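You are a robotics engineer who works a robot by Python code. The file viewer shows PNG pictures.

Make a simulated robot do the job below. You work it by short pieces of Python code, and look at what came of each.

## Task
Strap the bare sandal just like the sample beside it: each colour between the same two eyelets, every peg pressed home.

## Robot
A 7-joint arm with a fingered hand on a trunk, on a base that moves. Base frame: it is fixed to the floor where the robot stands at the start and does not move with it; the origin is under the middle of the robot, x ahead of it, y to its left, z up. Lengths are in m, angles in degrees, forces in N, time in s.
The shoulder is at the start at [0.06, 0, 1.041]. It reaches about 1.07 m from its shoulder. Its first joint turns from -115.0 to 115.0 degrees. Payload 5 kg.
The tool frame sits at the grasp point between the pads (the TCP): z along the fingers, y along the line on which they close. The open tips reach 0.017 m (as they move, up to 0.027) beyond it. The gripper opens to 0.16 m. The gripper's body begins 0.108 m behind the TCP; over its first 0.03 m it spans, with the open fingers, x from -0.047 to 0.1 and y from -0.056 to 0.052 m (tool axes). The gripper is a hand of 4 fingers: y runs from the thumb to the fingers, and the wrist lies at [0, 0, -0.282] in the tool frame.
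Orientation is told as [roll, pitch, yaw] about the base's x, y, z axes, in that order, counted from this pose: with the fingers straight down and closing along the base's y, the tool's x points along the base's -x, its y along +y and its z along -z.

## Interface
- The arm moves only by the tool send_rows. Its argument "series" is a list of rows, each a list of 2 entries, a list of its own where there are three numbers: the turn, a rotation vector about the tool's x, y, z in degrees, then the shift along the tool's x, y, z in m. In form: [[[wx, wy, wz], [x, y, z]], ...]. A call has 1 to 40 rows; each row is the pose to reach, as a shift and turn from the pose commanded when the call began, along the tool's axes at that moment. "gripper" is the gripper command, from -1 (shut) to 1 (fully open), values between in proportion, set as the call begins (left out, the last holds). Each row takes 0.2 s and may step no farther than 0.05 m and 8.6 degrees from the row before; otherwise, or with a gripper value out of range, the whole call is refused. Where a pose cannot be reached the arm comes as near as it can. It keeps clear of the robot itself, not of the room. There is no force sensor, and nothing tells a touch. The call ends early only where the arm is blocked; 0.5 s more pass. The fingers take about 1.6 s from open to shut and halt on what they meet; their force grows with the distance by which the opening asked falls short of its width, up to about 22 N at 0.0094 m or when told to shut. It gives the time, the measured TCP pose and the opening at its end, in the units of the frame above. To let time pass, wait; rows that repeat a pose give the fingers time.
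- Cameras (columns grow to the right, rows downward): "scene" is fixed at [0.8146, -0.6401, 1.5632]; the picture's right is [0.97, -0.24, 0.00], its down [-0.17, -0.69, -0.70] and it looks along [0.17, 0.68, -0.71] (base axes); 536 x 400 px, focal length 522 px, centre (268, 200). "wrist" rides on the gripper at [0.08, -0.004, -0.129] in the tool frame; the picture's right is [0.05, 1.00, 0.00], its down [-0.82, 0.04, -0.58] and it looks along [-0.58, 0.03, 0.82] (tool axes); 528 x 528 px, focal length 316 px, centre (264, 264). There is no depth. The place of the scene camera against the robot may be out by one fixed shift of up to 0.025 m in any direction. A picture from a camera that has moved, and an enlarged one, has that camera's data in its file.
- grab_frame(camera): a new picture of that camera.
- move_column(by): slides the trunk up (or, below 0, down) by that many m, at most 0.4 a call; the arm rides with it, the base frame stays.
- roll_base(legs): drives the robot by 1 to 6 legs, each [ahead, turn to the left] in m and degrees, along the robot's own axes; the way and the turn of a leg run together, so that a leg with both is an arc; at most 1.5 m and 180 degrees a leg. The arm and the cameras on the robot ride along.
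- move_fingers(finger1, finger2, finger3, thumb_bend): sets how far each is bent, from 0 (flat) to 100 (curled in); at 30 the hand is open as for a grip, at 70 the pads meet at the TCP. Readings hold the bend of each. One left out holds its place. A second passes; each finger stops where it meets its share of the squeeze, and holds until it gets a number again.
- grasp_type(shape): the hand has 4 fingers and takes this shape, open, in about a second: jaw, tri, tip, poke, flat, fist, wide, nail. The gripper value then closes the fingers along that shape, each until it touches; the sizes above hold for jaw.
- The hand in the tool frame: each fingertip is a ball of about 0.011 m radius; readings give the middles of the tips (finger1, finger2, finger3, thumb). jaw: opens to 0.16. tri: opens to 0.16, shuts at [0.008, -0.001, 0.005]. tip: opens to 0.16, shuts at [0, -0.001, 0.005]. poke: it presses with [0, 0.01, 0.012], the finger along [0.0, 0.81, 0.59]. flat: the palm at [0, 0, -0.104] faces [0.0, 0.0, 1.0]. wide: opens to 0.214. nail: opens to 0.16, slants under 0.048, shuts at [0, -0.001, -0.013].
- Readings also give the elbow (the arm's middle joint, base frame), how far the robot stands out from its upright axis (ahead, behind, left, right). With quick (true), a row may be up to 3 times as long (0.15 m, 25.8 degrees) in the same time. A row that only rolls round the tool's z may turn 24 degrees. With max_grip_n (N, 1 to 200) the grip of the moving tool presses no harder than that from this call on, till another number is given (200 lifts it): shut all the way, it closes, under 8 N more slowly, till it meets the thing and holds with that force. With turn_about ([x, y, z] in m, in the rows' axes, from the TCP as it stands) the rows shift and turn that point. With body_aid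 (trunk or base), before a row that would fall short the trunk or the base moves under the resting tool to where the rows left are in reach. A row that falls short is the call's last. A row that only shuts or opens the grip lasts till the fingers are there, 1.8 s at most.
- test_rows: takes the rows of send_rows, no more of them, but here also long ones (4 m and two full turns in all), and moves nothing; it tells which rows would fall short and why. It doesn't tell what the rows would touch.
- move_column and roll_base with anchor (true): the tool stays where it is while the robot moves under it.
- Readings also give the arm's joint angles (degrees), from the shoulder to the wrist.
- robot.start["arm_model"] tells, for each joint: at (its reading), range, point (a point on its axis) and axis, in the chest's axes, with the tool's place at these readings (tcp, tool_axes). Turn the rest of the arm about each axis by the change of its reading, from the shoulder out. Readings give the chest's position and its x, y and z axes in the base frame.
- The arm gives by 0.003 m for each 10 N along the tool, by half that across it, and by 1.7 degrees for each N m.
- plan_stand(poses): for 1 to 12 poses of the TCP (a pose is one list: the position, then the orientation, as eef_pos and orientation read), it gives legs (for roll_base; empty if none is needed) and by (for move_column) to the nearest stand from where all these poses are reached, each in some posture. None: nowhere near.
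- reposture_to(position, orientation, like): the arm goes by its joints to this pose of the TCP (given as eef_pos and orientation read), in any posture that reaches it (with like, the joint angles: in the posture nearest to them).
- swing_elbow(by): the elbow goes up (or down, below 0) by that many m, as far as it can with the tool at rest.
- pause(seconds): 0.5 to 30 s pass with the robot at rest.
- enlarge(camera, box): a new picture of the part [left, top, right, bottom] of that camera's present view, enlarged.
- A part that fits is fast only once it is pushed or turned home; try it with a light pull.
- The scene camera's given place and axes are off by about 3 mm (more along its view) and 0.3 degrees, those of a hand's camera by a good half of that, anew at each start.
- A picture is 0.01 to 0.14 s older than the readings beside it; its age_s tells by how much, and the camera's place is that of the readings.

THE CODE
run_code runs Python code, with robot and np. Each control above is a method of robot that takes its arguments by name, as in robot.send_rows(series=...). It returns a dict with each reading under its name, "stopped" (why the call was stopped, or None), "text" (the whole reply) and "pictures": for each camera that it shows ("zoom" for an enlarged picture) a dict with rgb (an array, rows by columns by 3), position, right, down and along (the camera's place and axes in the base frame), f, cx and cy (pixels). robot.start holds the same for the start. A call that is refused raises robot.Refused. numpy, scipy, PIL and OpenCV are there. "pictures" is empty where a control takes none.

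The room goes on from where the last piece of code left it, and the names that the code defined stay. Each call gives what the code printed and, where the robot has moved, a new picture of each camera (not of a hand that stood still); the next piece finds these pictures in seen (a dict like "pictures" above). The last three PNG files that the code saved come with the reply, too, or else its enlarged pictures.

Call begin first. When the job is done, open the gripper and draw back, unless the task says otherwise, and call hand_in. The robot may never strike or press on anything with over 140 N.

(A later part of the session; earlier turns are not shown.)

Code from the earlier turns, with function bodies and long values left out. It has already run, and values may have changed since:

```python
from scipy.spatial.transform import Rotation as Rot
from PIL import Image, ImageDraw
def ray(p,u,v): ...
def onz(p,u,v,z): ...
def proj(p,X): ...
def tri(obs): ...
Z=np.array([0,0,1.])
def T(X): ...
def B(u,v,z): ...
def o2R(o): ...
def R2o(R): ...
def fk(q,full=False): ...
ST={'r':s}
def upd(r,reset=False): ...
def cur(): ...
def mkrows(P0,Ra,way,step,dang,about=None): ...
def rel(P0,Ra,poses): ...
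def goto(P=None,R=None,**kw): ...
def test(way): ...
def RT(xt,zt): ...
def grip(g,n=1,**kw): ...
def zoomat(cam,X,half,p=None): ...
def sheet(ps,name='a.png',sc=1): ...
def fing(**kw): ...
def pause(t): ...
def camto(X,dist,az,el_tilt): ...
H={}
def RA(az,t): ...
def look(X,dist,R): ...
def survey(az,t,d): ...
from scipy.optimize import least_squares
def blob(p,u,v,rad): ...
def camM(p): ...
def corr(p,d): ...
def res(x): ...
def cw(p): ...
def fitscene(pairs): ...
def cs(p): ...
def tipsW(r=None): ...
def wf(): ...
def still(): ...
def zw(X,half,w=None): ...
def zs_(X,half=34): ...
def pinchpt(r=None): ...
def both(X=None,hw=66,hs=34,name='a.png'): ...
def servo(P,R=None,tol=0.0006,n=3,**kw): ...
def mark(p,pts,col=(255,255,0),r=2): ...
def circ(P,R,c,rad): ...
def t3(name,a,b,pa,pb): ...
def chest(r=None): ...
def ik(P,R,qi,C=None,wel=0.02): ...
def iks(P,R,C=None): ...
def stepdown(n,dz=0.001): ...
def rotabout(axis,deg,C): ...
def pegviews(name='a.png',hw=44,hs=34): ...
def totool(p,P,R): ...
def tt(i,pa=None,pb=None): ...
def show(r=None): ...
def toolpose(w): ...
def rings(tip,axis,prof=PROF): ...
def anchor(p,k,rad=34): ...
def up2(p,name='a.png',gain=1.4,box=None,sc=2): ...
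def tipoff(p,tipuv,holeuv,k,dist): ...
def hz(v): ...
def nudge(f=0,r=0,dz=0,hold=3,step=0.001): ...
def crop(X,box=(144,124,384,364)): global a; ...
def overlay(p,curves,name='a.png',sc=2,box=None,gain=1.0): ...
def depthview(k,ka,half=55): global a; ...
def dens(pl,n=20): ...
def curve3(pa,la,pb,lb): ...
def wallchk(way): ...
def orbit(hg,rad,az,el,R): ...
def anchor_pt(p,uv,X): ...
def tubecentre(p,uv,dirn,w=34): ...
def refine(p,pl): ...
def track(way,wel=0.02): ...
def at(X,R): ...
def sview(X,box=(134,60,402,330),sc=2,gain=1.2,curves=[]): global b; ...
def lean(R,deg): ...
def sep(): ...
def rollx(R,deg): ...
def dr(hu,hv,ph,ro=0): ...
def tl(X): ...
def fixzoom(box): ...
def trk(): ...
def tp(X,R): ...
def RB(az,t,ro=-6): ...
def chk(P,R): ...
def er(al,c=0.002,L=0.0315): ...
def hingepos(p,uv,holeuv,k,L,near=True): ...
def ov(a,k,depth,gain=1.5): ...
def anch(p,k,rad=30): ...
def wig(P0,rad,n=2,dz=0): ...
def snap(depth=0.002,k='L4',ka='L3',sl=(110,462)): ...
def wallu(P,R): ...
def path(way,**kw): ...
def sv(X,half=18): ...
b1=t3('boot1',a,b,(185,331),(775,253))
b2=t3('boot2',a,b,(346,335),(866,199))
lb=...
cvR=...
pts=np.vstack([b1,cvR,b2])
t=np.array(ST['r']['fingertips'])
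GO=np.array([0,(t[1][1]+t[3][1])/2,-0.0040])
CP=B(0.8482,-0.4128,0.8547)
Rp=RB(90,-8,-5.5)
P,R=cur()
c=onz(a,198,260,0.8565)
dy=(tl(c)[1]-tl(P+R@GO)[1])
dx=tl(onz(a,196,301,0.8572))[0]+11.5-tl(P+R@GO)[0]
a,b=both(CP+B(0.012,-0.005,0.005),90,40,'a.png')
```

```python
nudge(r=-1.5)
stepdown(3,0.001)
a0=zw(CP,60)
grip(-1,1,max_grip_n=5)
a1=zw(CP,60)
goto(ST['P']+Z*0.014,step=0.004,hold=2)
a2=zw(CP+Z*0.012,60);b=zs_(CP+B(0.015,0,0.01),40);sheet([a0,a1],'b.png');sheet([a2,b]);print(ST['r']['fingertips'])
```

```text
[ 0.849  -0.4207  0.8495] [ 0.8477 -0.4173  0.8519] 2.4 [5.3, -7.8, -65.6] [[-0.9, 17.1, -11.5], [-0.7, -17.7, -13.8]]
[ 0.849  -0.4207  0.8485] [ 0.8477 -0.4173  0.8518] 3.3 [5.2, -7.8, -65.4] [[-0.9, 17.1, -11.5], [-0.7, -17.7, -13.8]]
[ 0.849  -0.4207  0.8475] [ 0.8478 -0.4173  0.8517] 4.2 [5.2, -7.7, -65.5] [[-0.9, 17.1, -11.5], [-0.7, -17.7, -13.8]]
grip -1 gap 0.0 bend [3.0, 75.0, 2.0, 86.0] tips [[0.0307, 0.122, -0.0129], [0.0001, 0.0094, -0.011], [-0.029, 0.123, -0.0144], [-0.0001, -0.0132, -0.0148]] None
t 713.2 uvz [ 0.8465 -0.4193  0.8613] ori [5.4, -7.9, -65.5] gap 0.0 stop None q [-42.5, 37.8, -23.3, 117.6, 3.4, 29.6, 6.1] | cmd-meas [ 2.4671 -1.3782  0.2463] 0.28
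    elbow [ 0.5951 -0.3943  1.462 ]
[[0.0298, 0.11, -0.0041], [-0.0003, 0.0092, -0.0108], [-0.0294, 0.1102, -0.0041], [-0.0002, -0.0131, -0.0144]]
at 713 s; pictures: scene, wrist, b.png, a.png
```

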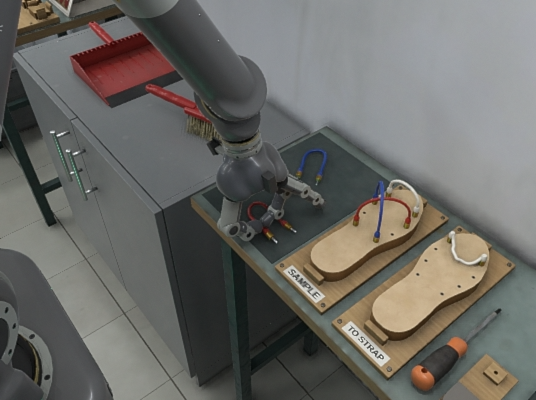

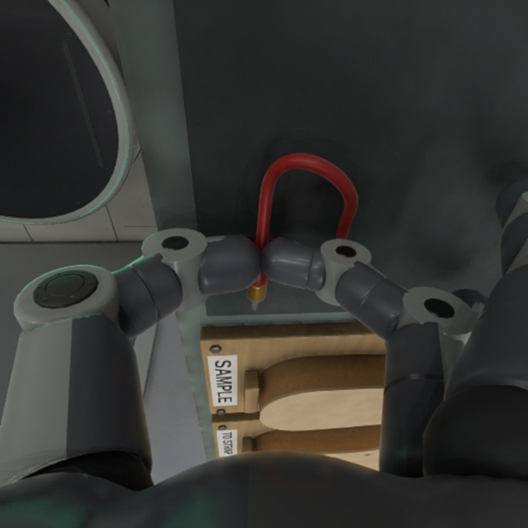

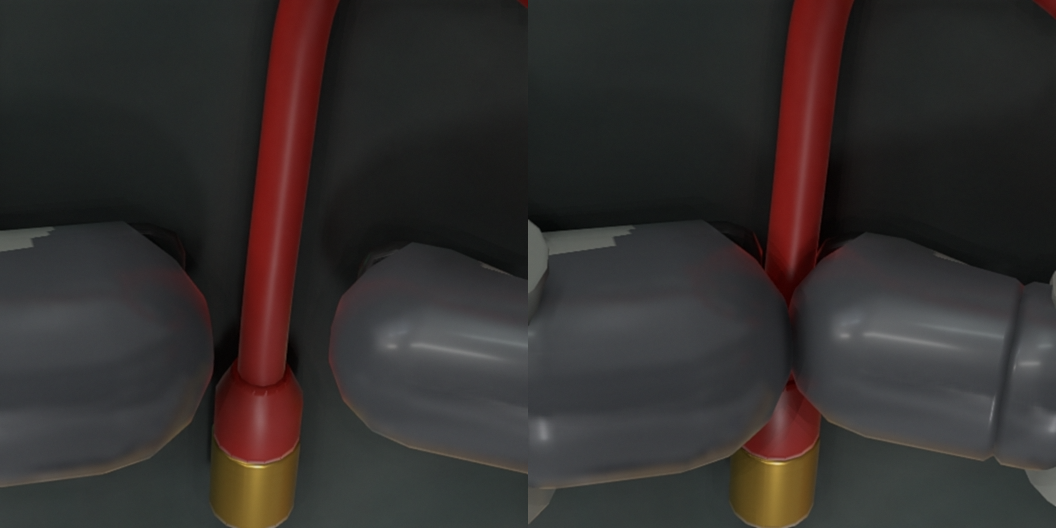

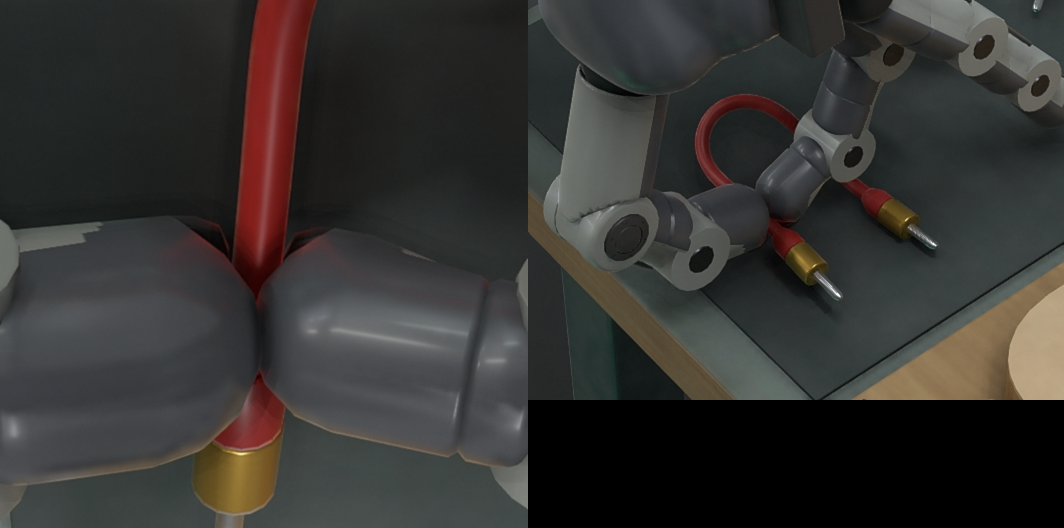

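```python
goto(ST['P']+Z*0.03,step=0.005,quiet=True)
grip(-1,1,max_grip_n=12)
goto(ST['P']+Z*0.07,step=0.008,hold=3)
a,b=both(pinchpt()+B(0.01,0.01,-0.03),110,45,'a.png')
```

```text
grip -1 gap 0.0 bend [21.0, 74.0, 22.0, 85.0] tips [[0.0298, 0.1017, 0.0011], [-0.0003, 0.0092, -0.0108], [-0.0295, 0.1012, 0.0005], [-0.0002, -0.0131, -0.0144]] None
t 718.3 uvz [ 0.8483 -0.4178  0.9608] ori [5.3, -7.9, -65.5] gap 0.0 stop None q [-47.2, 26.2, -28.9, 117.1, -6.2, 43.5, 5.4] | cmd-meas [ 0.6862 -2.8744  0.7463] 0.36
    elbow [ 0.5369 -0.4237  1.5117]
at 719 s; pictures: scene, wrist, a.png
```

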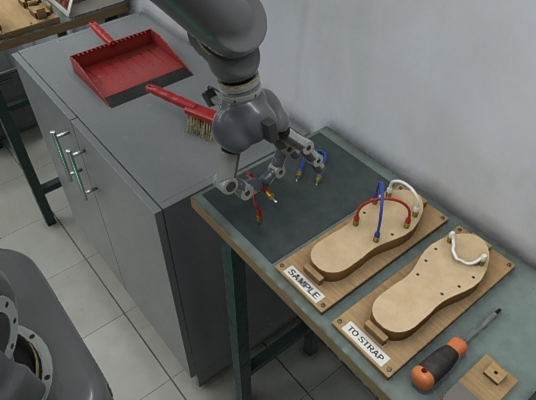

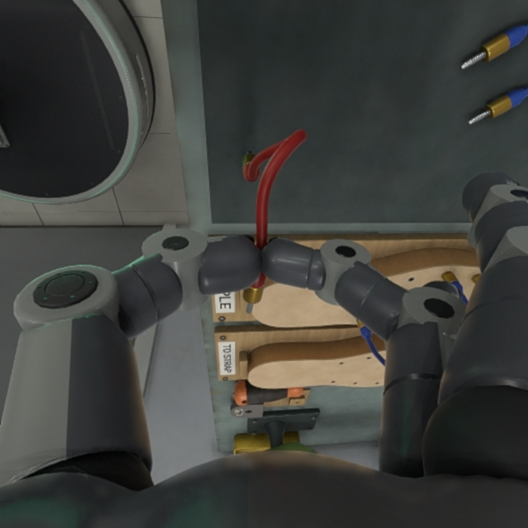

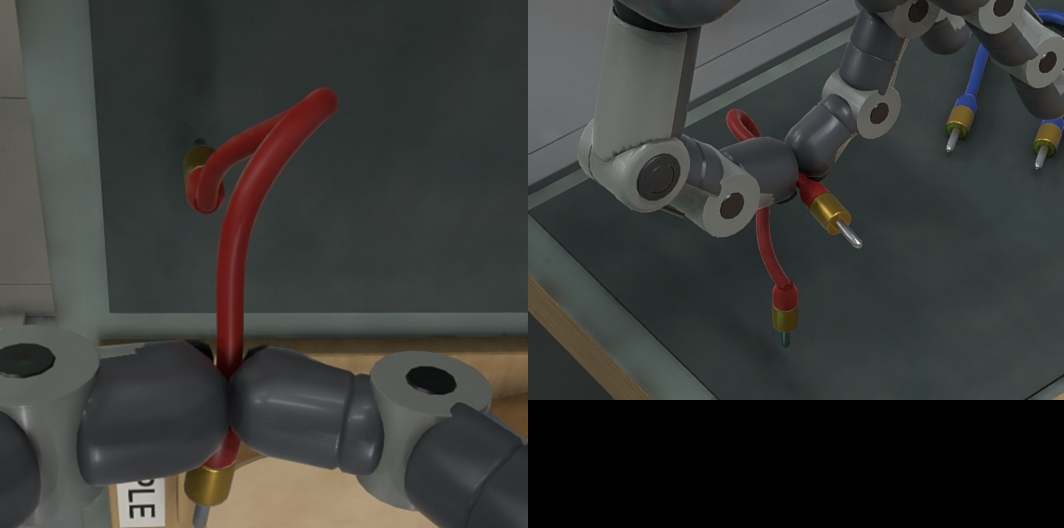

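```python
way=[(B(0.86,-0.44,1.06),RB(85,0,-3)),(B(0.88,-0.56,1.06),RB(50,5,0)),(B(0.92,-0.66,1.06),RB(22,15,0)),(B(0.94,-0.67,1.05),RB(20,40,0)),(B(0.95,-0.675,1.03),RB(20,68,0))]
track(way)
path(way[:3],step=0.015,dang=4,hold=2)
path(way[3:4],step=0.015,dang=4,hold=1)
```

```text
7.0 88.0 [-19.8  19.9   0.  115.9 -22.9  48.9  15.8] 0.0
5.0 87.0 [-17.3  17.    0.  114.2 -19.7  53.9   9.9] 0.0
3.0 85.0 [-14.8  14.5   0.  112.  -17.2  59.3   4.7] 0.0
3.0 76.0 [-10.5  14.2   0.  112.3 -15.5  59.1   8.2] 0.0
3.0 68.0 [ -6.2  14.2   0.  112.3 -13.9  59.   11.7] 0.0
4.0 59.0 [ -1.9  14.5   0.  112.  -12.3  59.1  15.1] 0.0
5.0 50.0 [  2.3  15.    0.  111.4 -10.8  59.3  18.7] 0.0
8.0 41.0 [  7.   15.1   0.  111.6  -6.9  55.6  22.5] 0.0
12.0 31.0 [ 11.3  15.5   0.  111.4  -3.   51.9  26.5] 0.0
15.0 22.0 [ 15.3  16.3   0.  111.    1.   48.3  30.6] 0.0
23.0 21.0 [ 18.2  14.6   0.  116.2  16.9  39.1  19.8] 0.0
32.0 21.0 [ 21.2  14.1   0.  121.   38.9  32.9   0.5] 0.0
40.0 20.0 [ 24.2  14.9   0.  125.2  64.7  32.4 -25.8] 0.0
49.0 20.0 [ 27.4  17.5   0.  129.5  87.5  39.9 -55. ] 0.0
59.0 20.0 [ 30.4  22.3   0.  132.4  98.3  52.9 -76.3] 0.0
68.0 20.0 [ 32.7  28.9   0.  133.5 101.   68.3 -92.3] 0.0
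t 723.9 uvz [ 0.9173 -0.6581  1.0589] ori [0.0, 14.9, -133.6] gap 0.0 stop None q [-21.3, 20.8, -42.9, 111.4, 19.5, 53.9, 13.2] | cmd-meas [ 2.7374 -1.8592  1.1   ] 0.14
    elbow [ 0.5506 -0.5258  1.5292]
t 726.1 uvz [ 0.9388 -0.6684  1.0514] ori [-0.2, 40.0, -135.8] gap 0.0 stop None q [-2.6, 16.7, -29.4, 125.4, 69.4, 40.8, -31.4] | cmd-meas [ 1.2462 -1.6255 -1.4   ] 0.23
    elbow [ 0.5299 -0.5698  1.5364]
at 726 s; pictures: scene, wrist
```

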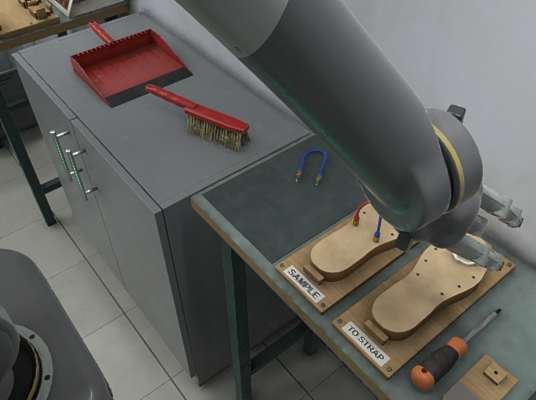

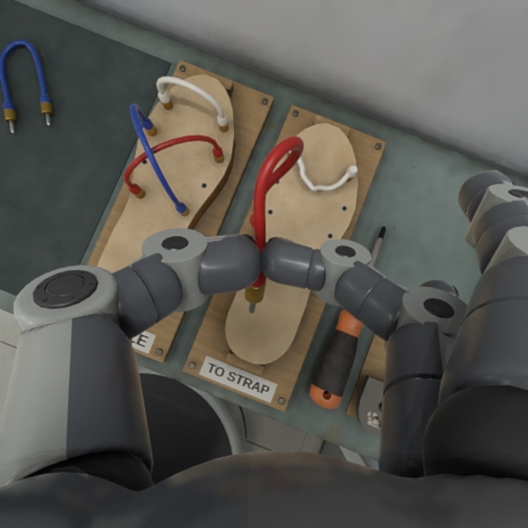

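```python
path([(B(0.955,-0.672,1.02),RB(20,55,0))],step=0.015,dang=4,hold=1)
path([(B(0.965,-0.672,0.99),RB(20,68,0))],step=0.015,dang=4,hold=3)
P,R=cur()
a=zw(P+R@np.array([-0.03,0,0]),70);b=zs_(P+B(0.01,0,-0.03),60);sheet([a,b])
```

```text
t 728.8 uvz [ 0.9527 -0.6681  1.0212] ori [-0.5, 55.0, -136.2] gap 0.0 stop None q [5.7, 25.3, -24.7, 130.9, 97.2, 58.1, -70.7] | cmd-meas [ 2.2925 -3.8602 -1.2   ] 0.41
    elbow [ 0.5801 -0.5946  1.5139]
t 730.9 uvz [ 0.9619 -0.6696  0.9915] ori [-0.6, 68.0, -136.1] gap 0.0 stop None q [12.9, 37.7, -19.4, 131.1, 102.5, 81.9, -94.7] | cmd-meas [ 3.0661 -2.4028 -1.5   ] 0.23
    elbow [ 0.6419 -0.6329  1.461 ]
at 731 s; pictures: scene, wrist, a.png
```

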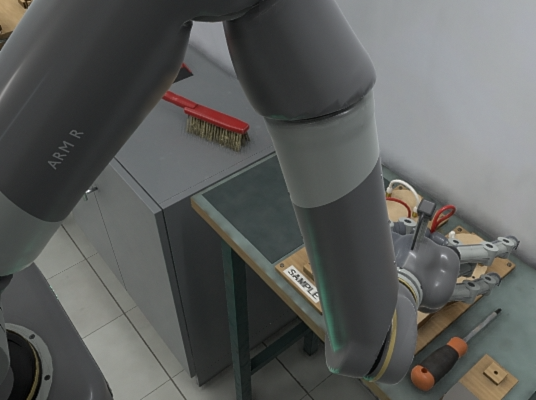

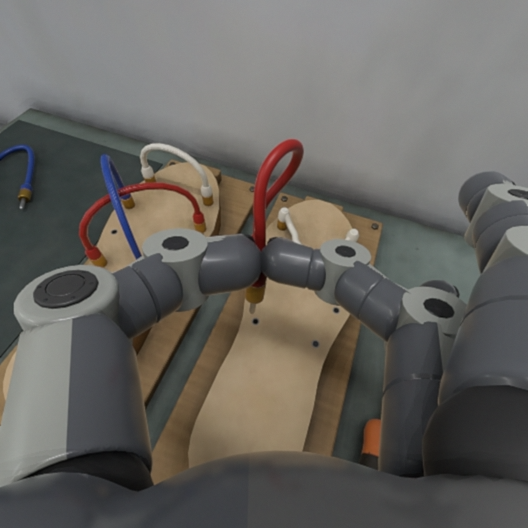

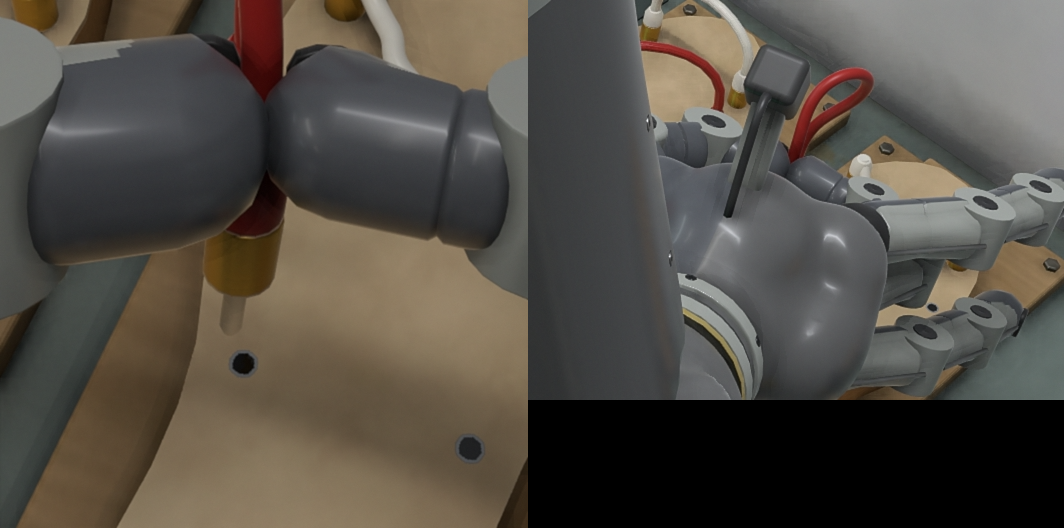

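```python
a=zw(P+R@np.array([-0.033,-0.003,0]),44)
Image.fromarray(np.clip(a['rgb']*1.6,0,255).astype(np.uint8)).resize((1056,1056),Image.LANCZOS).save('a.png')
print(a['f'])
```

```text
1898.0
at 731 s; pictures: a.png
```

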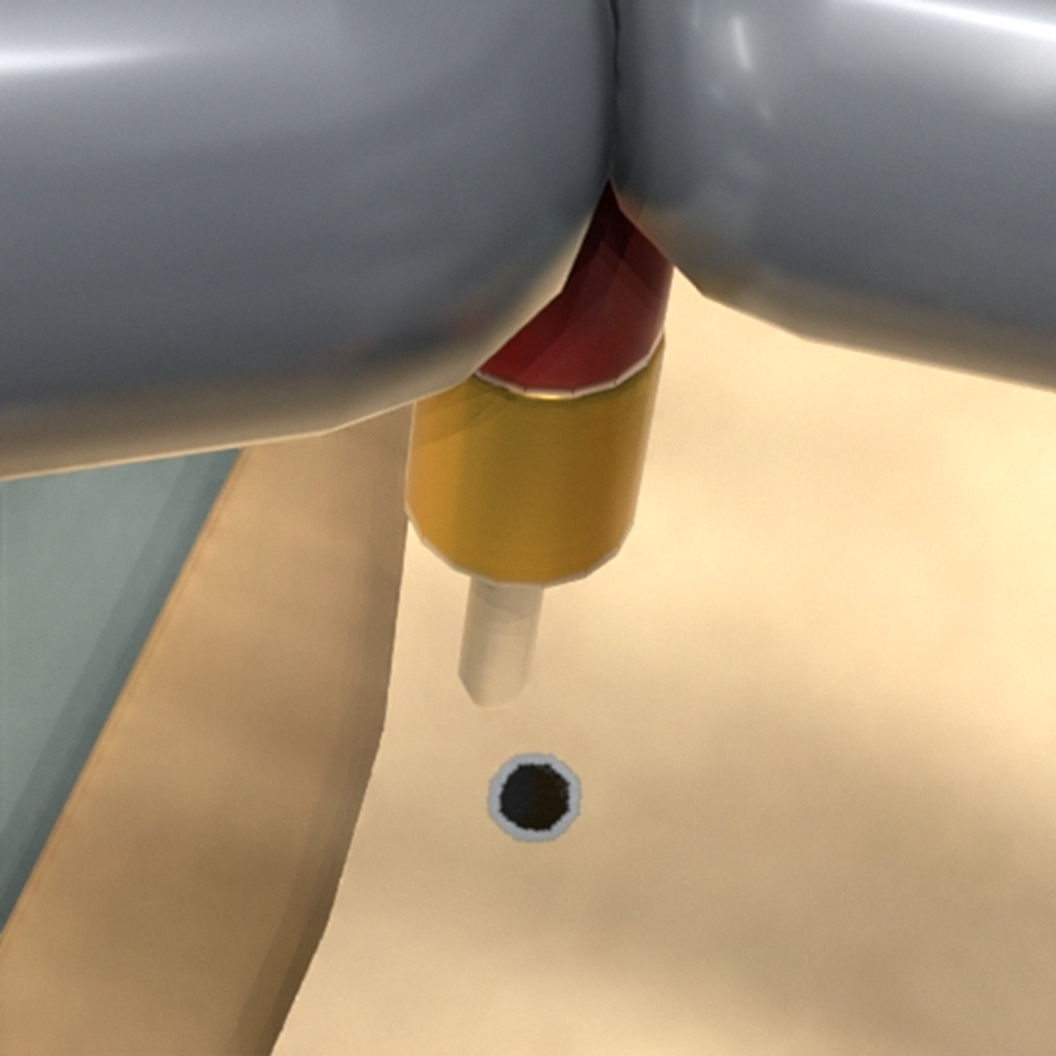

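```python
def fitpeg(p,obs,tip0,ax0,sc=2):
    def model(x):
        ax=Rot.from_rotvec(x[3]*e1+x[4]*e2).apply(ax0);return tip0+x[:3]*0.001,ax
    e1=np.cross(ax0,[0.3,1,0.2]);e1/=np.linalg.norm(e1);e2=np.cross(ax0,e1)
    def f(x):
        tip,ax=model(x);res=[]
        u1=np.cross(ax,e2);u1/=np.linalg.norm(u1);u2=np.cross(ax,u1);th=np.linspace(0,2*np.pi,721)
        for (h,r),pts in obs:
            Xs=tip+ax*h+r*(np.outer(np.cos(th),u1)+np.outer(np.sin(th),u2))
            d=Xs-p['position'];uv=np.c_[d@p['right'],d@p['down']]/(d@p['along'])[:,None]*p['f']+[p['cx'],p['cy']]
            c=uv.mean(0)
            for q in pts:
                q=np.array(q)/sc;dd=np.linalg.norm(uv-q,axis=1);i=dd.argmin();tg=uv[(i+1)%720]-uv[i-1 if i else 719];n=np.array([tg[1],-tg[0]]);n/=np.linalg.norm(n)
                if n@(uv[i]-c)<0:n=-n
                res.append(n@(q-uv[i]))
        return np.array(res)
    so=least_squares(f,np.zeros(5),diff_step=None,x_scale=[1,1,1,0.03,0.03],jac='3-point')
    tip,ax=model(so.x);print('rms',np.sqrt((so.fun**2).mean()).round(2));return tip,ax
obs=[((0.0252,0.0052),[(478,376),(525,394),(570,396),(615,386),(650,360),(665,335)]),((0.0128,0.0052),[(406,505),(420,540),(455,568),(500,585),(545,587),(590,574),(620,551),(634,522)]),((0,0.0009),[(478,706),(503,707)]),((0.0015,0.00175),[(458,672),(528,686)])]
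P,R=cur()
tip,ax=fitpeg(a,obs,P+R@np.array([-0.046,-0.003,0.0]),R@np.array([1,0,-0.1])/np.hypot(1,0.1))
print('tip tool',(R.T@(tip-P)*1000).round(1),'axis tool',(R.T@ax).round(3),'axis uvz',T(ax),'boot end tool',(R.T@(tip+ax*0.0355-P)*1000).round(1),'dist',np.linalg.norm(tip-a['position']))
overlay(a,rings(tip,ax),gain=1.5)
```

```text
rms 1.16
tip tool [-49.5  -4.4   6.5] axis tool [ 0.995  0.072 -0.072] axis uvz [0.3131 0.0334 0.9491] boot end tool [-14.2  -1.9   3.9] dist 0.18716827947047096
at 731 s; pictures: a.png
```

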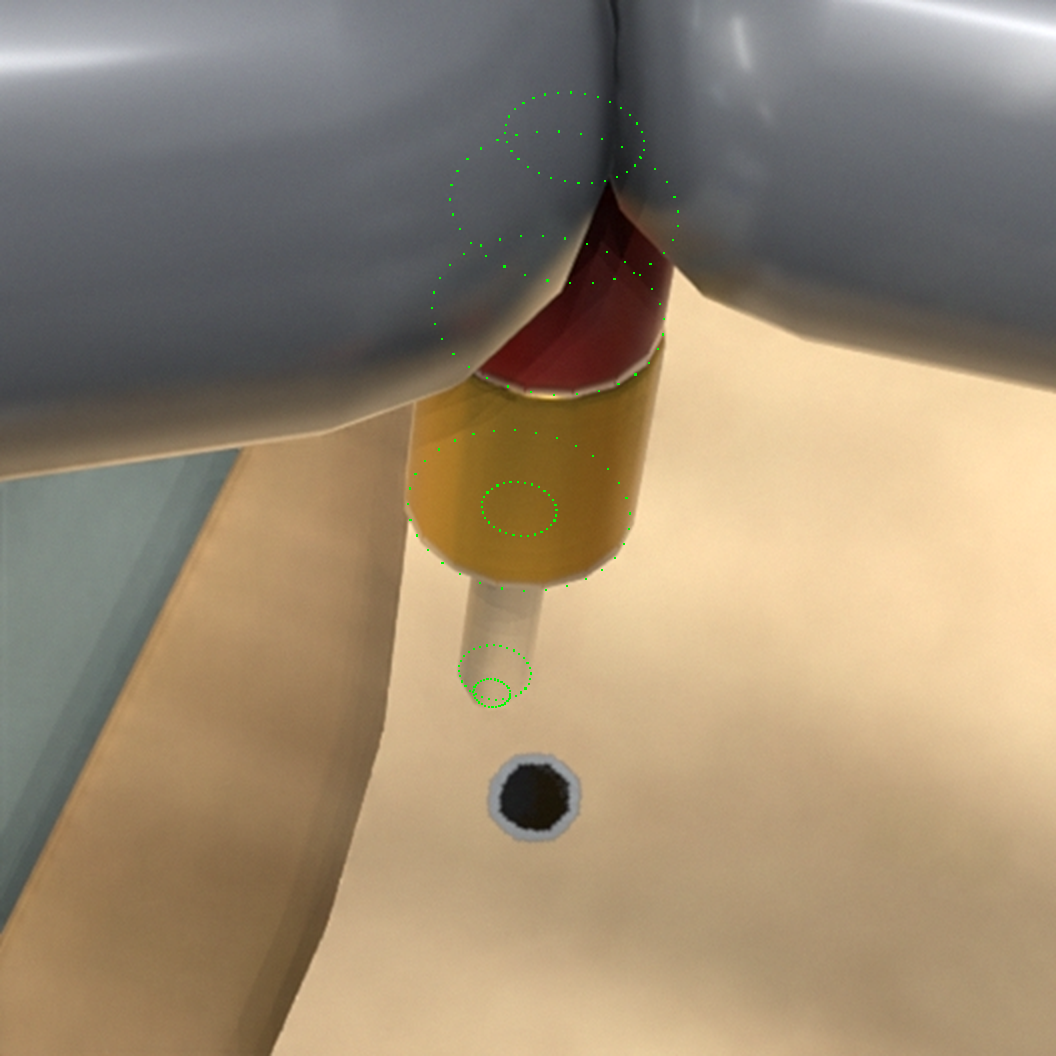

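```python
camT=R.T@(a['position']-P);TIP=camT+0.96*(R.T@(tip-P)-camT);AXT=R.T@ax;print(TIP*1000)
Rin=RB(20,70,0);ray_t=(TIP-camT)/np.linalg.norm(TIP-camT)
path([tp(H['L1']+B(0.004,-0.01,0.04),Rin),tp(H['L1']-Rin@ray_t*0.018,Rin)],step=0.006,hold=3)
bx=[208,268,296,356]
def look(k,gain=1.6,mark=None):
    a=fixzoom(bx);c=proj(a,H[k]);return a,c
a,c=look('L1');print(c,proj(a,cur()[0]+cur()[1]@TIP))
sheet([np.clip(a['rgb']*1.6,0,255).astype(np.uint8),zs_(H['L1']+B(0.02,0,0.03),50)])
```

```text
[-44.269   -4.4052   1.0728]
t 733.7 uvz [ 0.9718 -0.6662  0.9485] ori [-0.9, 70.1, -136.4] gap 0.0 stop None q [14.5, 46.1, -16.5, 127.9, 104.2, 88.2, -101.6] | cmd-meas [ 2.212  -1.3345 -1.3707] 0.33
    elbow [ 0.6768 -0.648   1.4212]
[284.4948 264.7061] [261.4222 271.876 ]
at 734 s; pictures: scene, wrist, a.png
```

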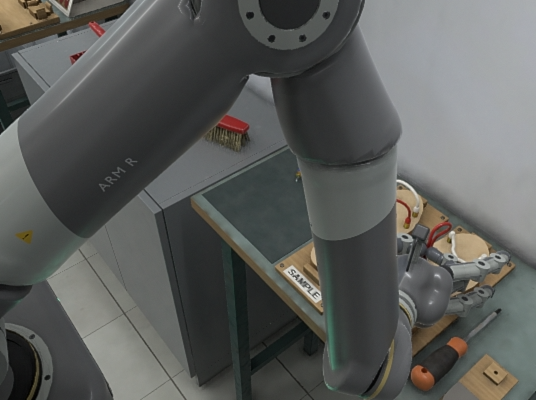

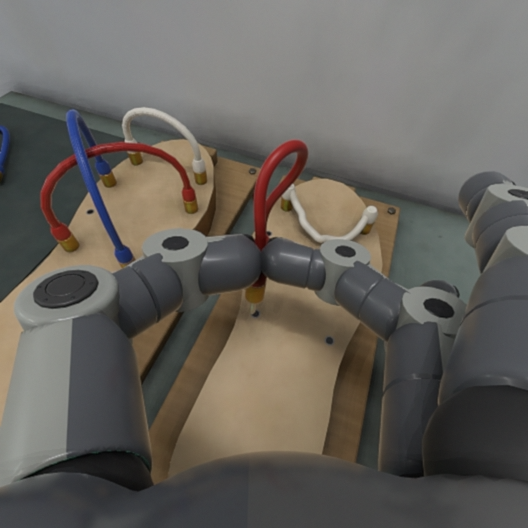

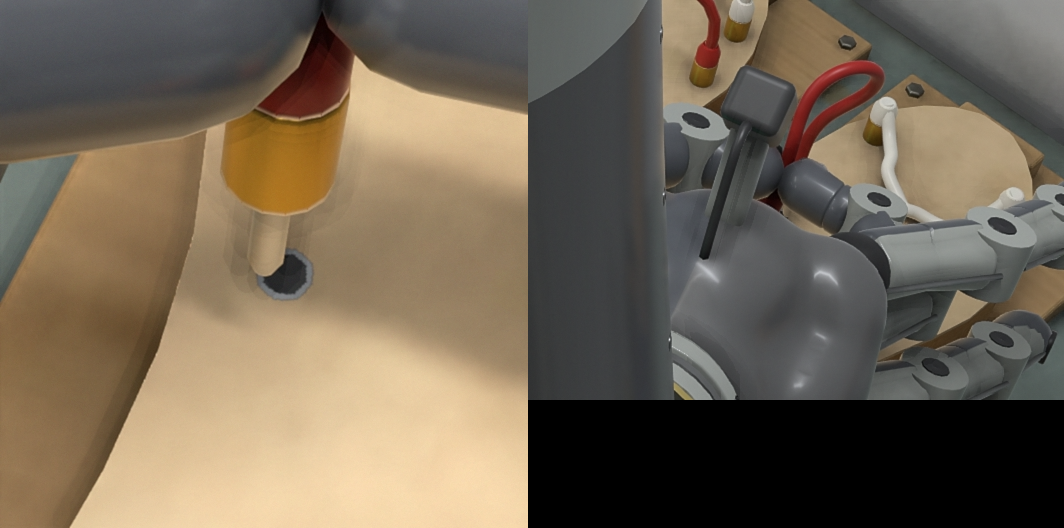

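```python
def vs(a,tipuv,holeuv,adv,dist=0.19):
    o,d1=ray(a,*tipuv);o,d2=ray(a,*holeuv)
    goto(ST['P']+(d2-d1)*dist+d1*adv,step=0.002,hold=3,quiet=True)
def g16(a,g=1.6): return np.clip(a['rgb']*g,0,255).astype(np.uint8)
vs(a,(263,269),(286,275),0.008);a=fixzoom(bx);i1=g16(a)
vs(a,(263,269),(263,269),0.004);a=fixzoom(bx);sheet([i1,g16(a)]);show()
```

```text
t 736.5 uvz [ 0.9785 -0.6649  0.937 ] ori [-1.0, 70.1, -136.4] gap 0.0 stop None q [14.4, 48.0, -16.1, 126.3, 105.1, 88.3, -101.9] | cmd-meas [ 0.8679 -3.0434 -0.8758] 0.36
    elbow [ 0.6864 -0.6456  1.412 ]
at 737 s; pictures: scene, wrist, a.png
```

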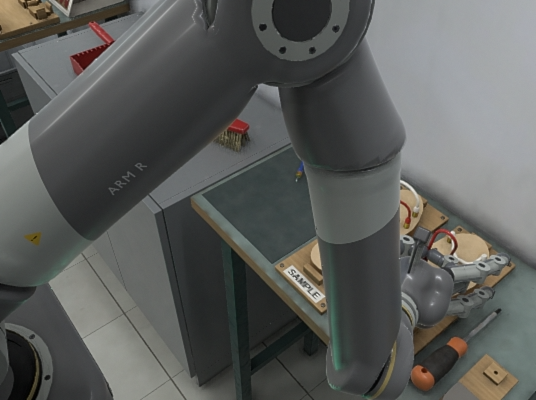

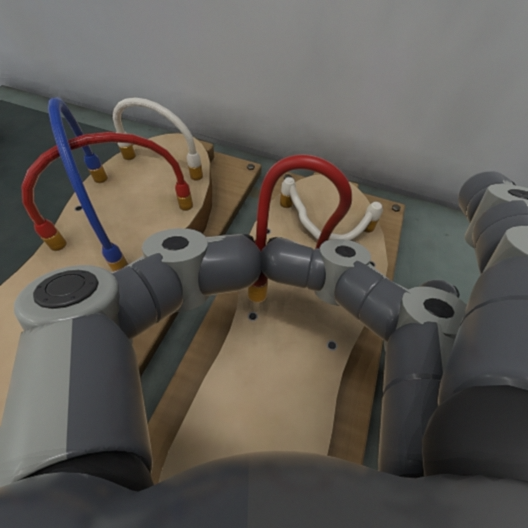

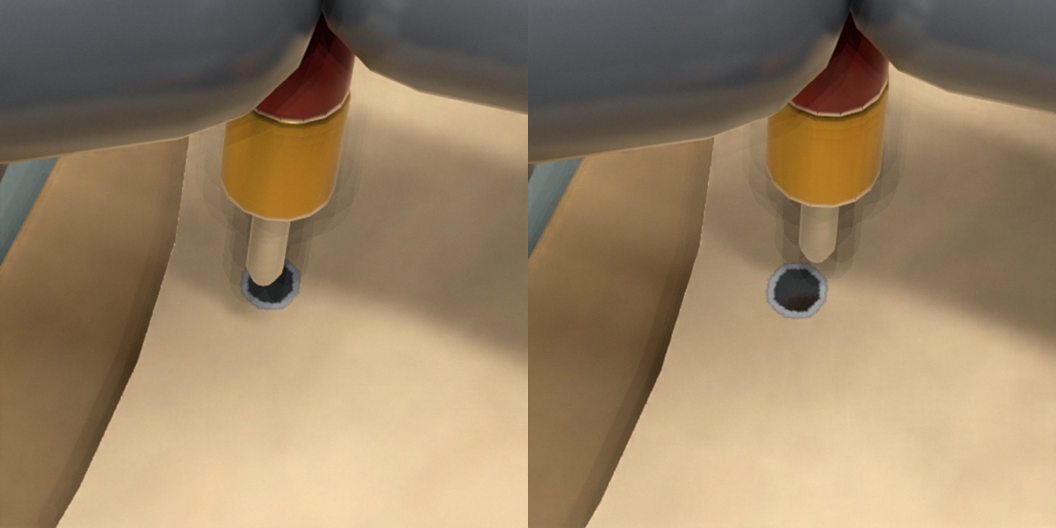

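```python
vs(a,(289,256),(269,291),0.0);a=fixzoom(bx);i1=g16(a);sheet([i1,zs_(H['L1']+B(0.02,-0.01,0.02),45)]);show()
```

```text
t 737.6 uvz [ 0.9752 -0.6662  0.936 ] ori [-1.0, 70.1, -136.4] gap 0.0 stop None q [14.6, 48.1, -16.0, 126.8, 104.9, 88.8, -102.5] | cmd-meas [ 0.5171 -1.1085 -1.4055] 0.36
    elbow [ 0.6861 -0.6513  1.4105]
at 738 s; pictures: scene, wrist, a.png
```

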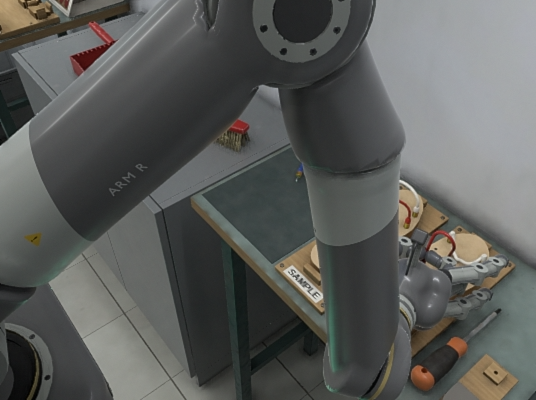

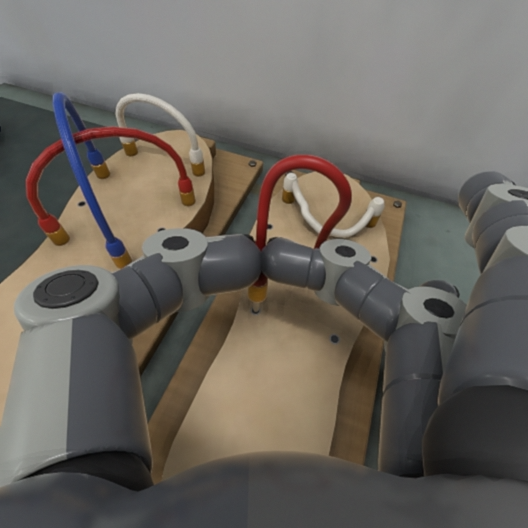

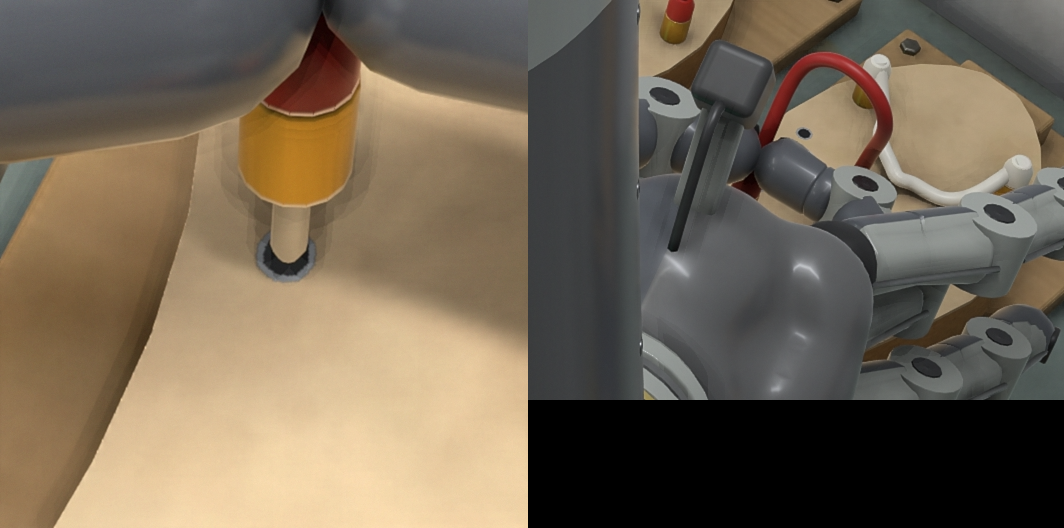

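```python
ims=[]
vs(a,(289,257),(286,258),0.002);a=fixzoom(bx);ims.append(g16(a)[:,156:420])
for i in range(3):
    if i==0: vs(a,(289,257),(289,257),0.002)
    else: nudge(dz=-1.5)
    a=fixzoom(bx);ims.append(g16(a)[:,156:420])
sheet(ims);show()
```

```text
t 741.8 uvz [ 0.9765 -0.6657  0.9289] ori [-1.0, 70.1, -136.4] gap 0.0 stop None q [14.7, 49.1, -15.7, 126.3, 105.1, 89.3, -103.2] | cmd-meas [ 0.7747 -0.8182 -0.9368] 0.36
    elbow [ 0.6924 -0.6522  1.4023]
at 742 s; pictures: scene, wrist, a.png
```

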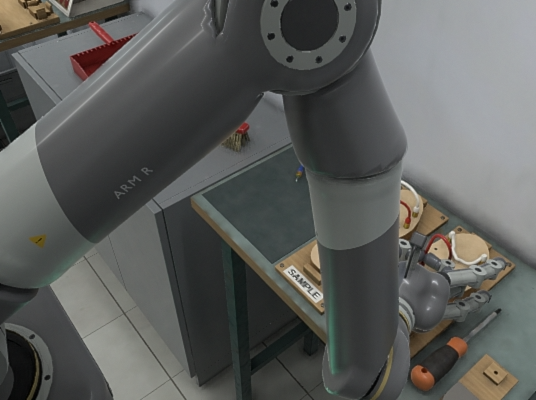

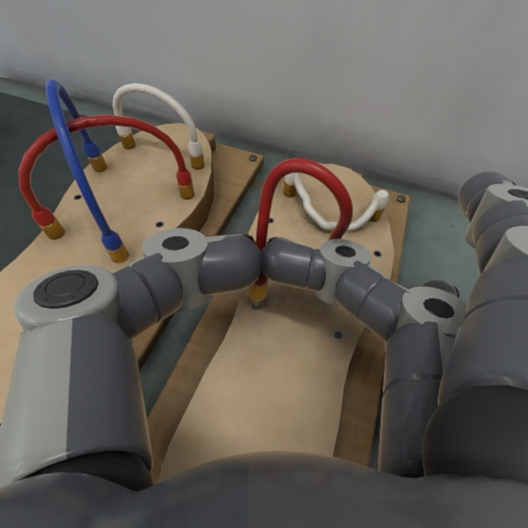

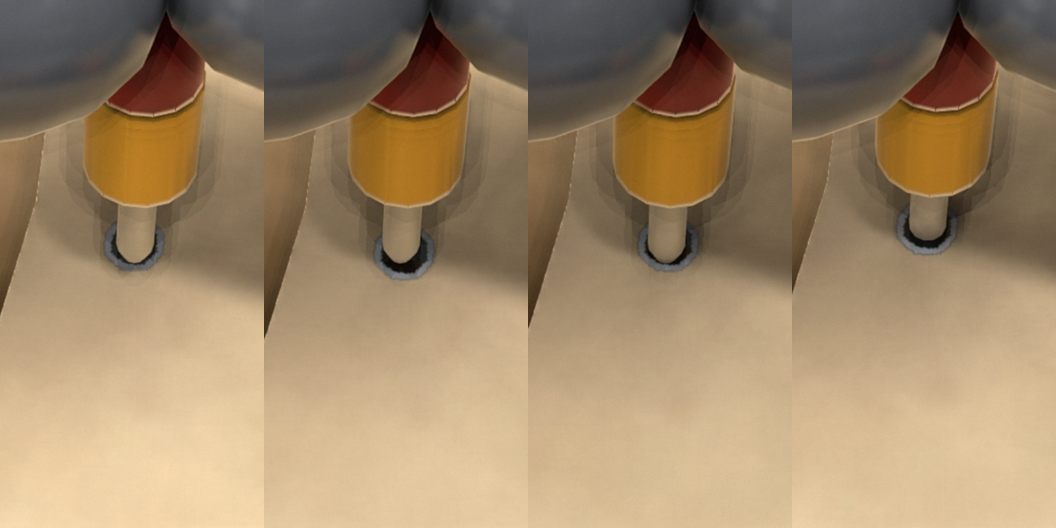

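```python
grip(-1,1,max_grip_n=18)
bx=[236,245,356,365];ims=[]
snap(0.003,'L1','R1',(0,264));
for d in (0.005,0.007,0.009):
    nudge(dz=-2.2);snap(d,'L1','R1',(0,264));print(ST['r']['eef_pos'][2],round((ST['r']['eef_pos'][2]-ST['P'][2])*1000,1))
sheet(ims);show()
```

```text
grip -1 gap 0.0 bend [26.0, 75.0, 26.0, 85.0] tips [[0.0299, 0.0959, 0.0042], [0.0002, 0.0094, -0.0111], [-0.0297, 0.0968, 0.0039], [-0.0002, -0.0131, -0.0144]] None
0.9279 2.1
0.9255 1.9
0.9249 3.5
t 746.8 uvz [ 0.9769 -0.6638  0.9249] ori [-0.8, 70.2, -136.5] gap 0.0 stop None q [14.7, 49.8, -15.5, 126.1, 105.4, 89.6, -103.7] | cmd-meas [ 0.3508 -2.713  -3.5368] 0.42
    elbow [ 0.6949 -0.6526  1.4016]
at 747 s; pictures: scene, wrist, a.png
```

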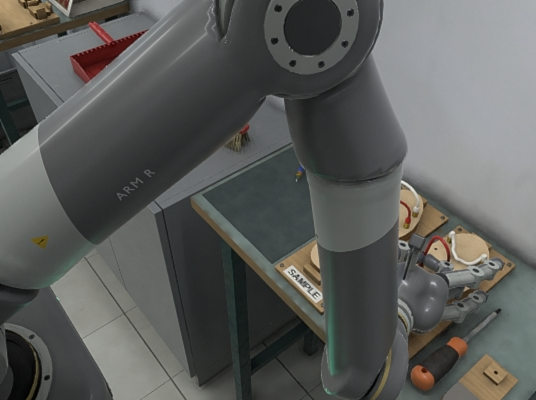

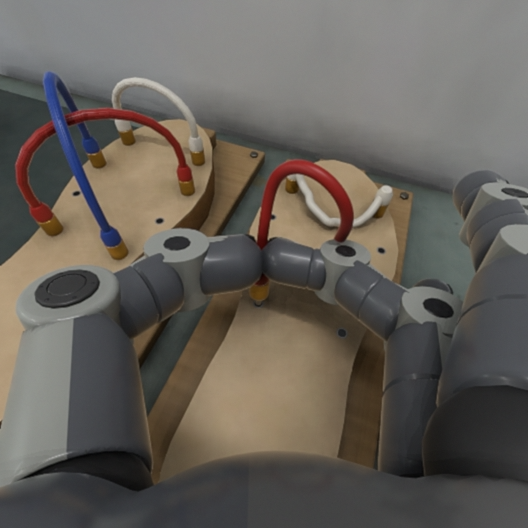

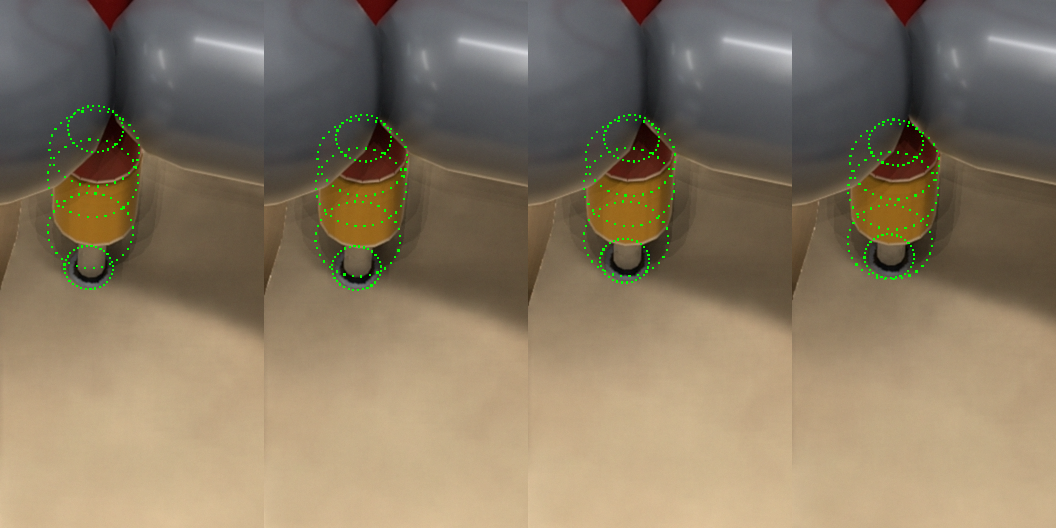

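```python
ims=[]
nudge(f=-2.5,dz=1.0);snap(0.004,'L1','R1',(0,264));print(ST['r']['eef_pos'][2],round((ST['r']['eef_pos'][2]-ST['P'][2])*1000,1))
nudge(f=-2.0);snap(0.004,'L1','R1',(0,264));print(ST['r']['eef_pos'][2],round((ST['r']['eef_pos'][2]-ST['P'][2])*1000,1))
nudge(dz=-2);snap(0.006,'L1','R1',(0,264));print(ST['r']['eef_pos'][2],round((ST['r']['eef_pos'][2]-ST['P'][2])*1000,1))
sheet([i[60:330] for i in ims],sc=1.33);show()
```

```text
0.923 0.6
0.9227 0.3
0.9229 2.5
t 750.2 uvz [ 0.972  -0.6657  0.9229] ori [-1.1, 70.1, -136.4] gap 0.0 stop None q [15.2, 50.1, -15.6, 126.3, 104.6, 90.4, -104.3] | cmd-meas [ 1.0649 -2.3286 -2.5368] 0.41
    elbow [ 0.6947 -0.6564  1.3994]
at 750 s; pictures: scene, wrist, a.png
```

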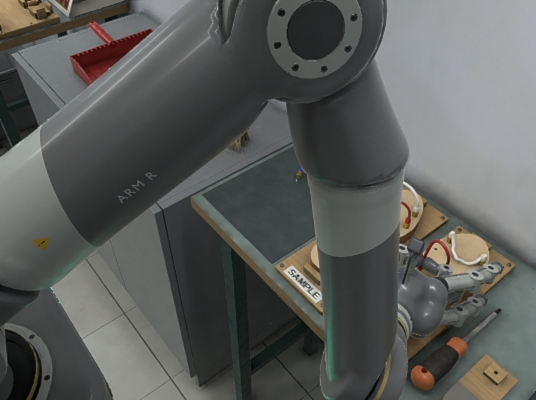

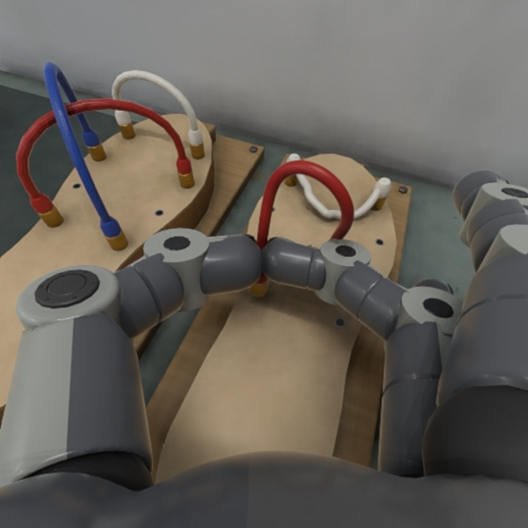

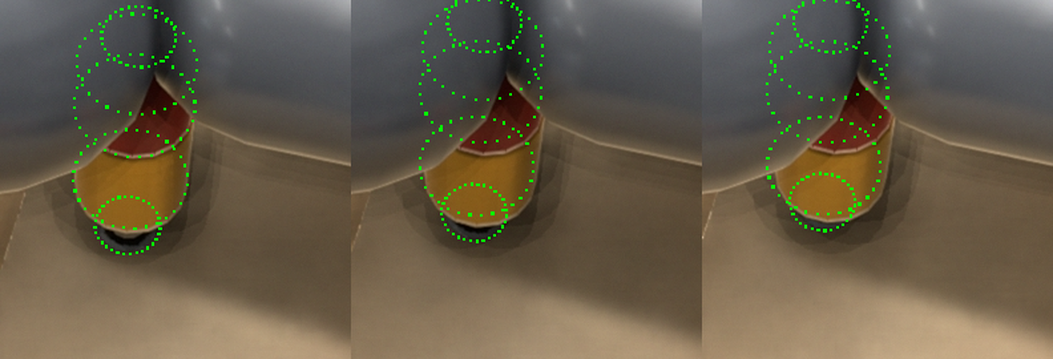

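```python
ims=[]
nudge(r=-0.7)
for j in range(3):
    stepdown(3,0.0013);snap(0.0128,'L1','R1',(0,264))
sheet([i[60:330] for i in ims],sc=1.33);show()
```

```text
[ 0.9728 -0.6674  0.9191] [ 0.9691 -0.6662  0.9207] 1.6 [-0.9, 70.1, -136.3] [[0.0, 9.2, -9.5], [0.5, -12.0, -13.8]]
[ 0.9728 -0.6674  0.9178] [ 0.971  -0.6658  0.921 ] 3.2 [-0.9, 70.2, -136.3] [[0.0, 9.2, -9.5], [0.5, -12.0, -13.8]]
[ 0.9728 -0.6674  0.9165] [ 0.972  -0.6649  0.9199] 3.4 [-0.9, 70.2, -136.3] [[0.0, 9.2, -9.5], [0.5, -12.0, -13.8]]
[ 0.9728 -0.6674  0.9152] [ 0.9693 -0.665   0.919 ] 3.8 [-0.8, 70.2, -136.2] [[0.0, 9.2, -9.5], [0.5, -12.0, -13.8]]
[ 0.9728 -0.6674  0.9139] [ 0.9708 -0.6652  0.9196] 5.7 [-0.8, 70.2, -136.2] [[0.0, 9.2, -9.5], [0.5, -12.0, -13.8]]
[ 0.9728 -0.6674  0.9126] [ 0.9697 -0.6649  0.9156] 3.0 [-0.7, 70.2, -136.3] [[0.0, 9.2, -9.5], [0.5, -12.0, -13.8]]
[ 0.9728 -0.6674  0.9113] [ 0.9718 -0.6664  0.9147] 3.4 [-0.8, 70.2, -136.3] [[0.0, 9.2, -9.5], [0.5, -12.0, -13.8]]
[ 0.9728 -0.6674  0.91  ] [ 0.9711 -0.6649  0.914 ] 4.0 [-0.8, 70.2, -136.3] [[0.0, 9.2, -9.5], [0.5, -12.0, -13.8]]
[ 0.9728 -0.6674  0.9087] [ 0.9711 -0.665   0.9138] 5.1 [-0.8, 70.4, -136.4] [[0.0, 9.2, -9.5], [0.5, -12.0, -13.8]]
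t 757.6 uvz [ 0.9711 -0.665   0.9138] ori [-0.8, 70.4, -136.4] gap 0.0 stop None q [15.5, 51.5, -15.2, 125.8, 104.8, 91.2, -105.5] | cmd-meas [ 1.702  -2.3999 -5.1368] 0.51
    elbow [ 0.6985 -0.6609  1.3905]
at 758 s; pictures: scene, wrist, a.png
```

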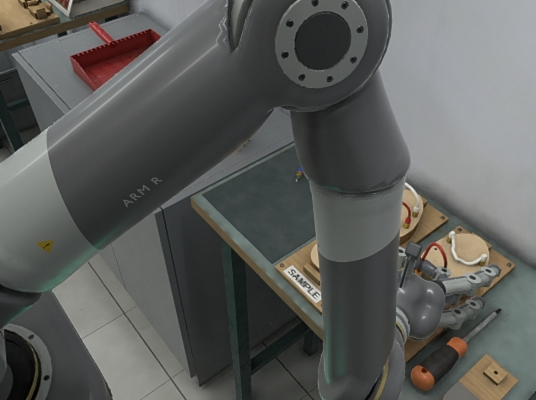

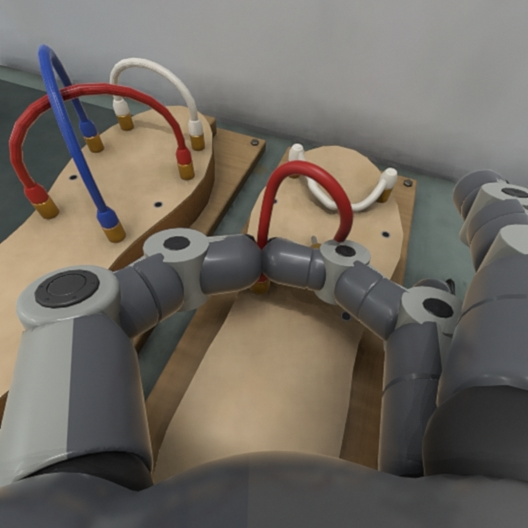

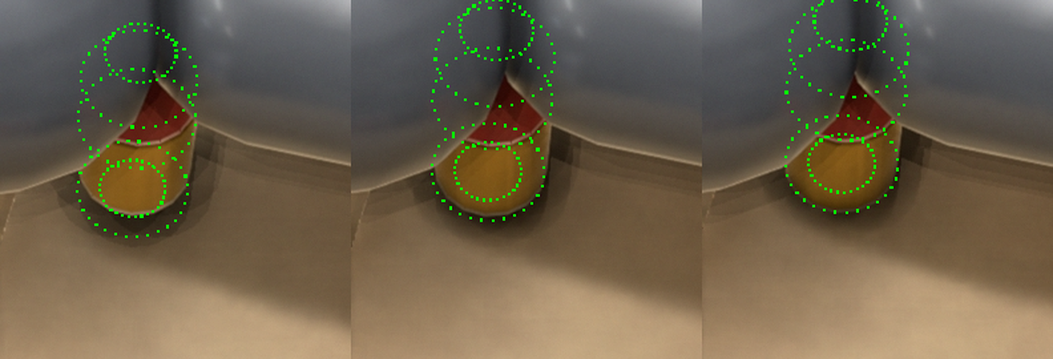

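```python
nudge(dz=6.5,step=0.002)
grip(-1,3,max_grip_n=2)
HR=H['L1']+Z*0.019;GO=np.array([0,-0.0015,-0.005])
P,R=cur();off=ST['P']-P;print(T(off),T(P+R@GO-HR)*1000)
def orb(r,az,el,t,ro=0,azh=None):
    P,R=orbit(HR,r,az,el,RB(az if azh is None else azh,t,ro));return P+off*[1,1,0],R
ims=[]
for r,el in ((0.02,84),(0.03,76),(0.04,70)):
    path([orb(r,20,el,70)],step=0.0015,hold=1,quiet=True);print(r,sep(),ST['r']['fingertips'][1::2],(T(ST['P']-cur()[0])*1000).round(1))
    ims.append(zw(pinchpt(),90)['rgb'][:,130:482])
sheet(ims);show()
```

```text
grip -1 gap 0.0 bend [21.0, 74.0, 21.0, 85.0] tips [[0.0307, 0.1021, 0.0012], [0.0002, 0.0094, -0.0099], [-0.0301, 0.1031, 0.0012], [-0.0007, -0.0136, -0.0134]] None
[ 0.0028 -0.0015 -0.0024] [-1.6108 -0.6193 11.3207]
0.02 21.5 [[-0.0003, 0.0075, -0.0092], [-0.0007, -0.0136, -0.0134]] [ 1.5 -1.3 -0.4]
0.03 21.5 [[0.0005, 0.0078, -0.0113], [-0.0007, -0.0136, -0.0134]] [ 3.3 -1.5  0.5]
0.04 19.9 [[-0.0002, 0.0071, -0.0113], [-0.0004, -0.0127, -0.0136]] [ 2.9 -2.2 -0.6]
t 766.0 uvz [ 0.9844 -0.6599  0.9445] ori [-1.0, 70.0, -136.4] gap 0.0 stop None q [13.5, 46.9, -16.1, 126.5, 105.9, 87.1, -100.7] | cmd-meas [ 2.881  -2.1588 -0.6334] 0.34
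    elbow [ 0.6824 -0.643   1.4178]
at 766 s; pictures: scene, wrist, a.png
```

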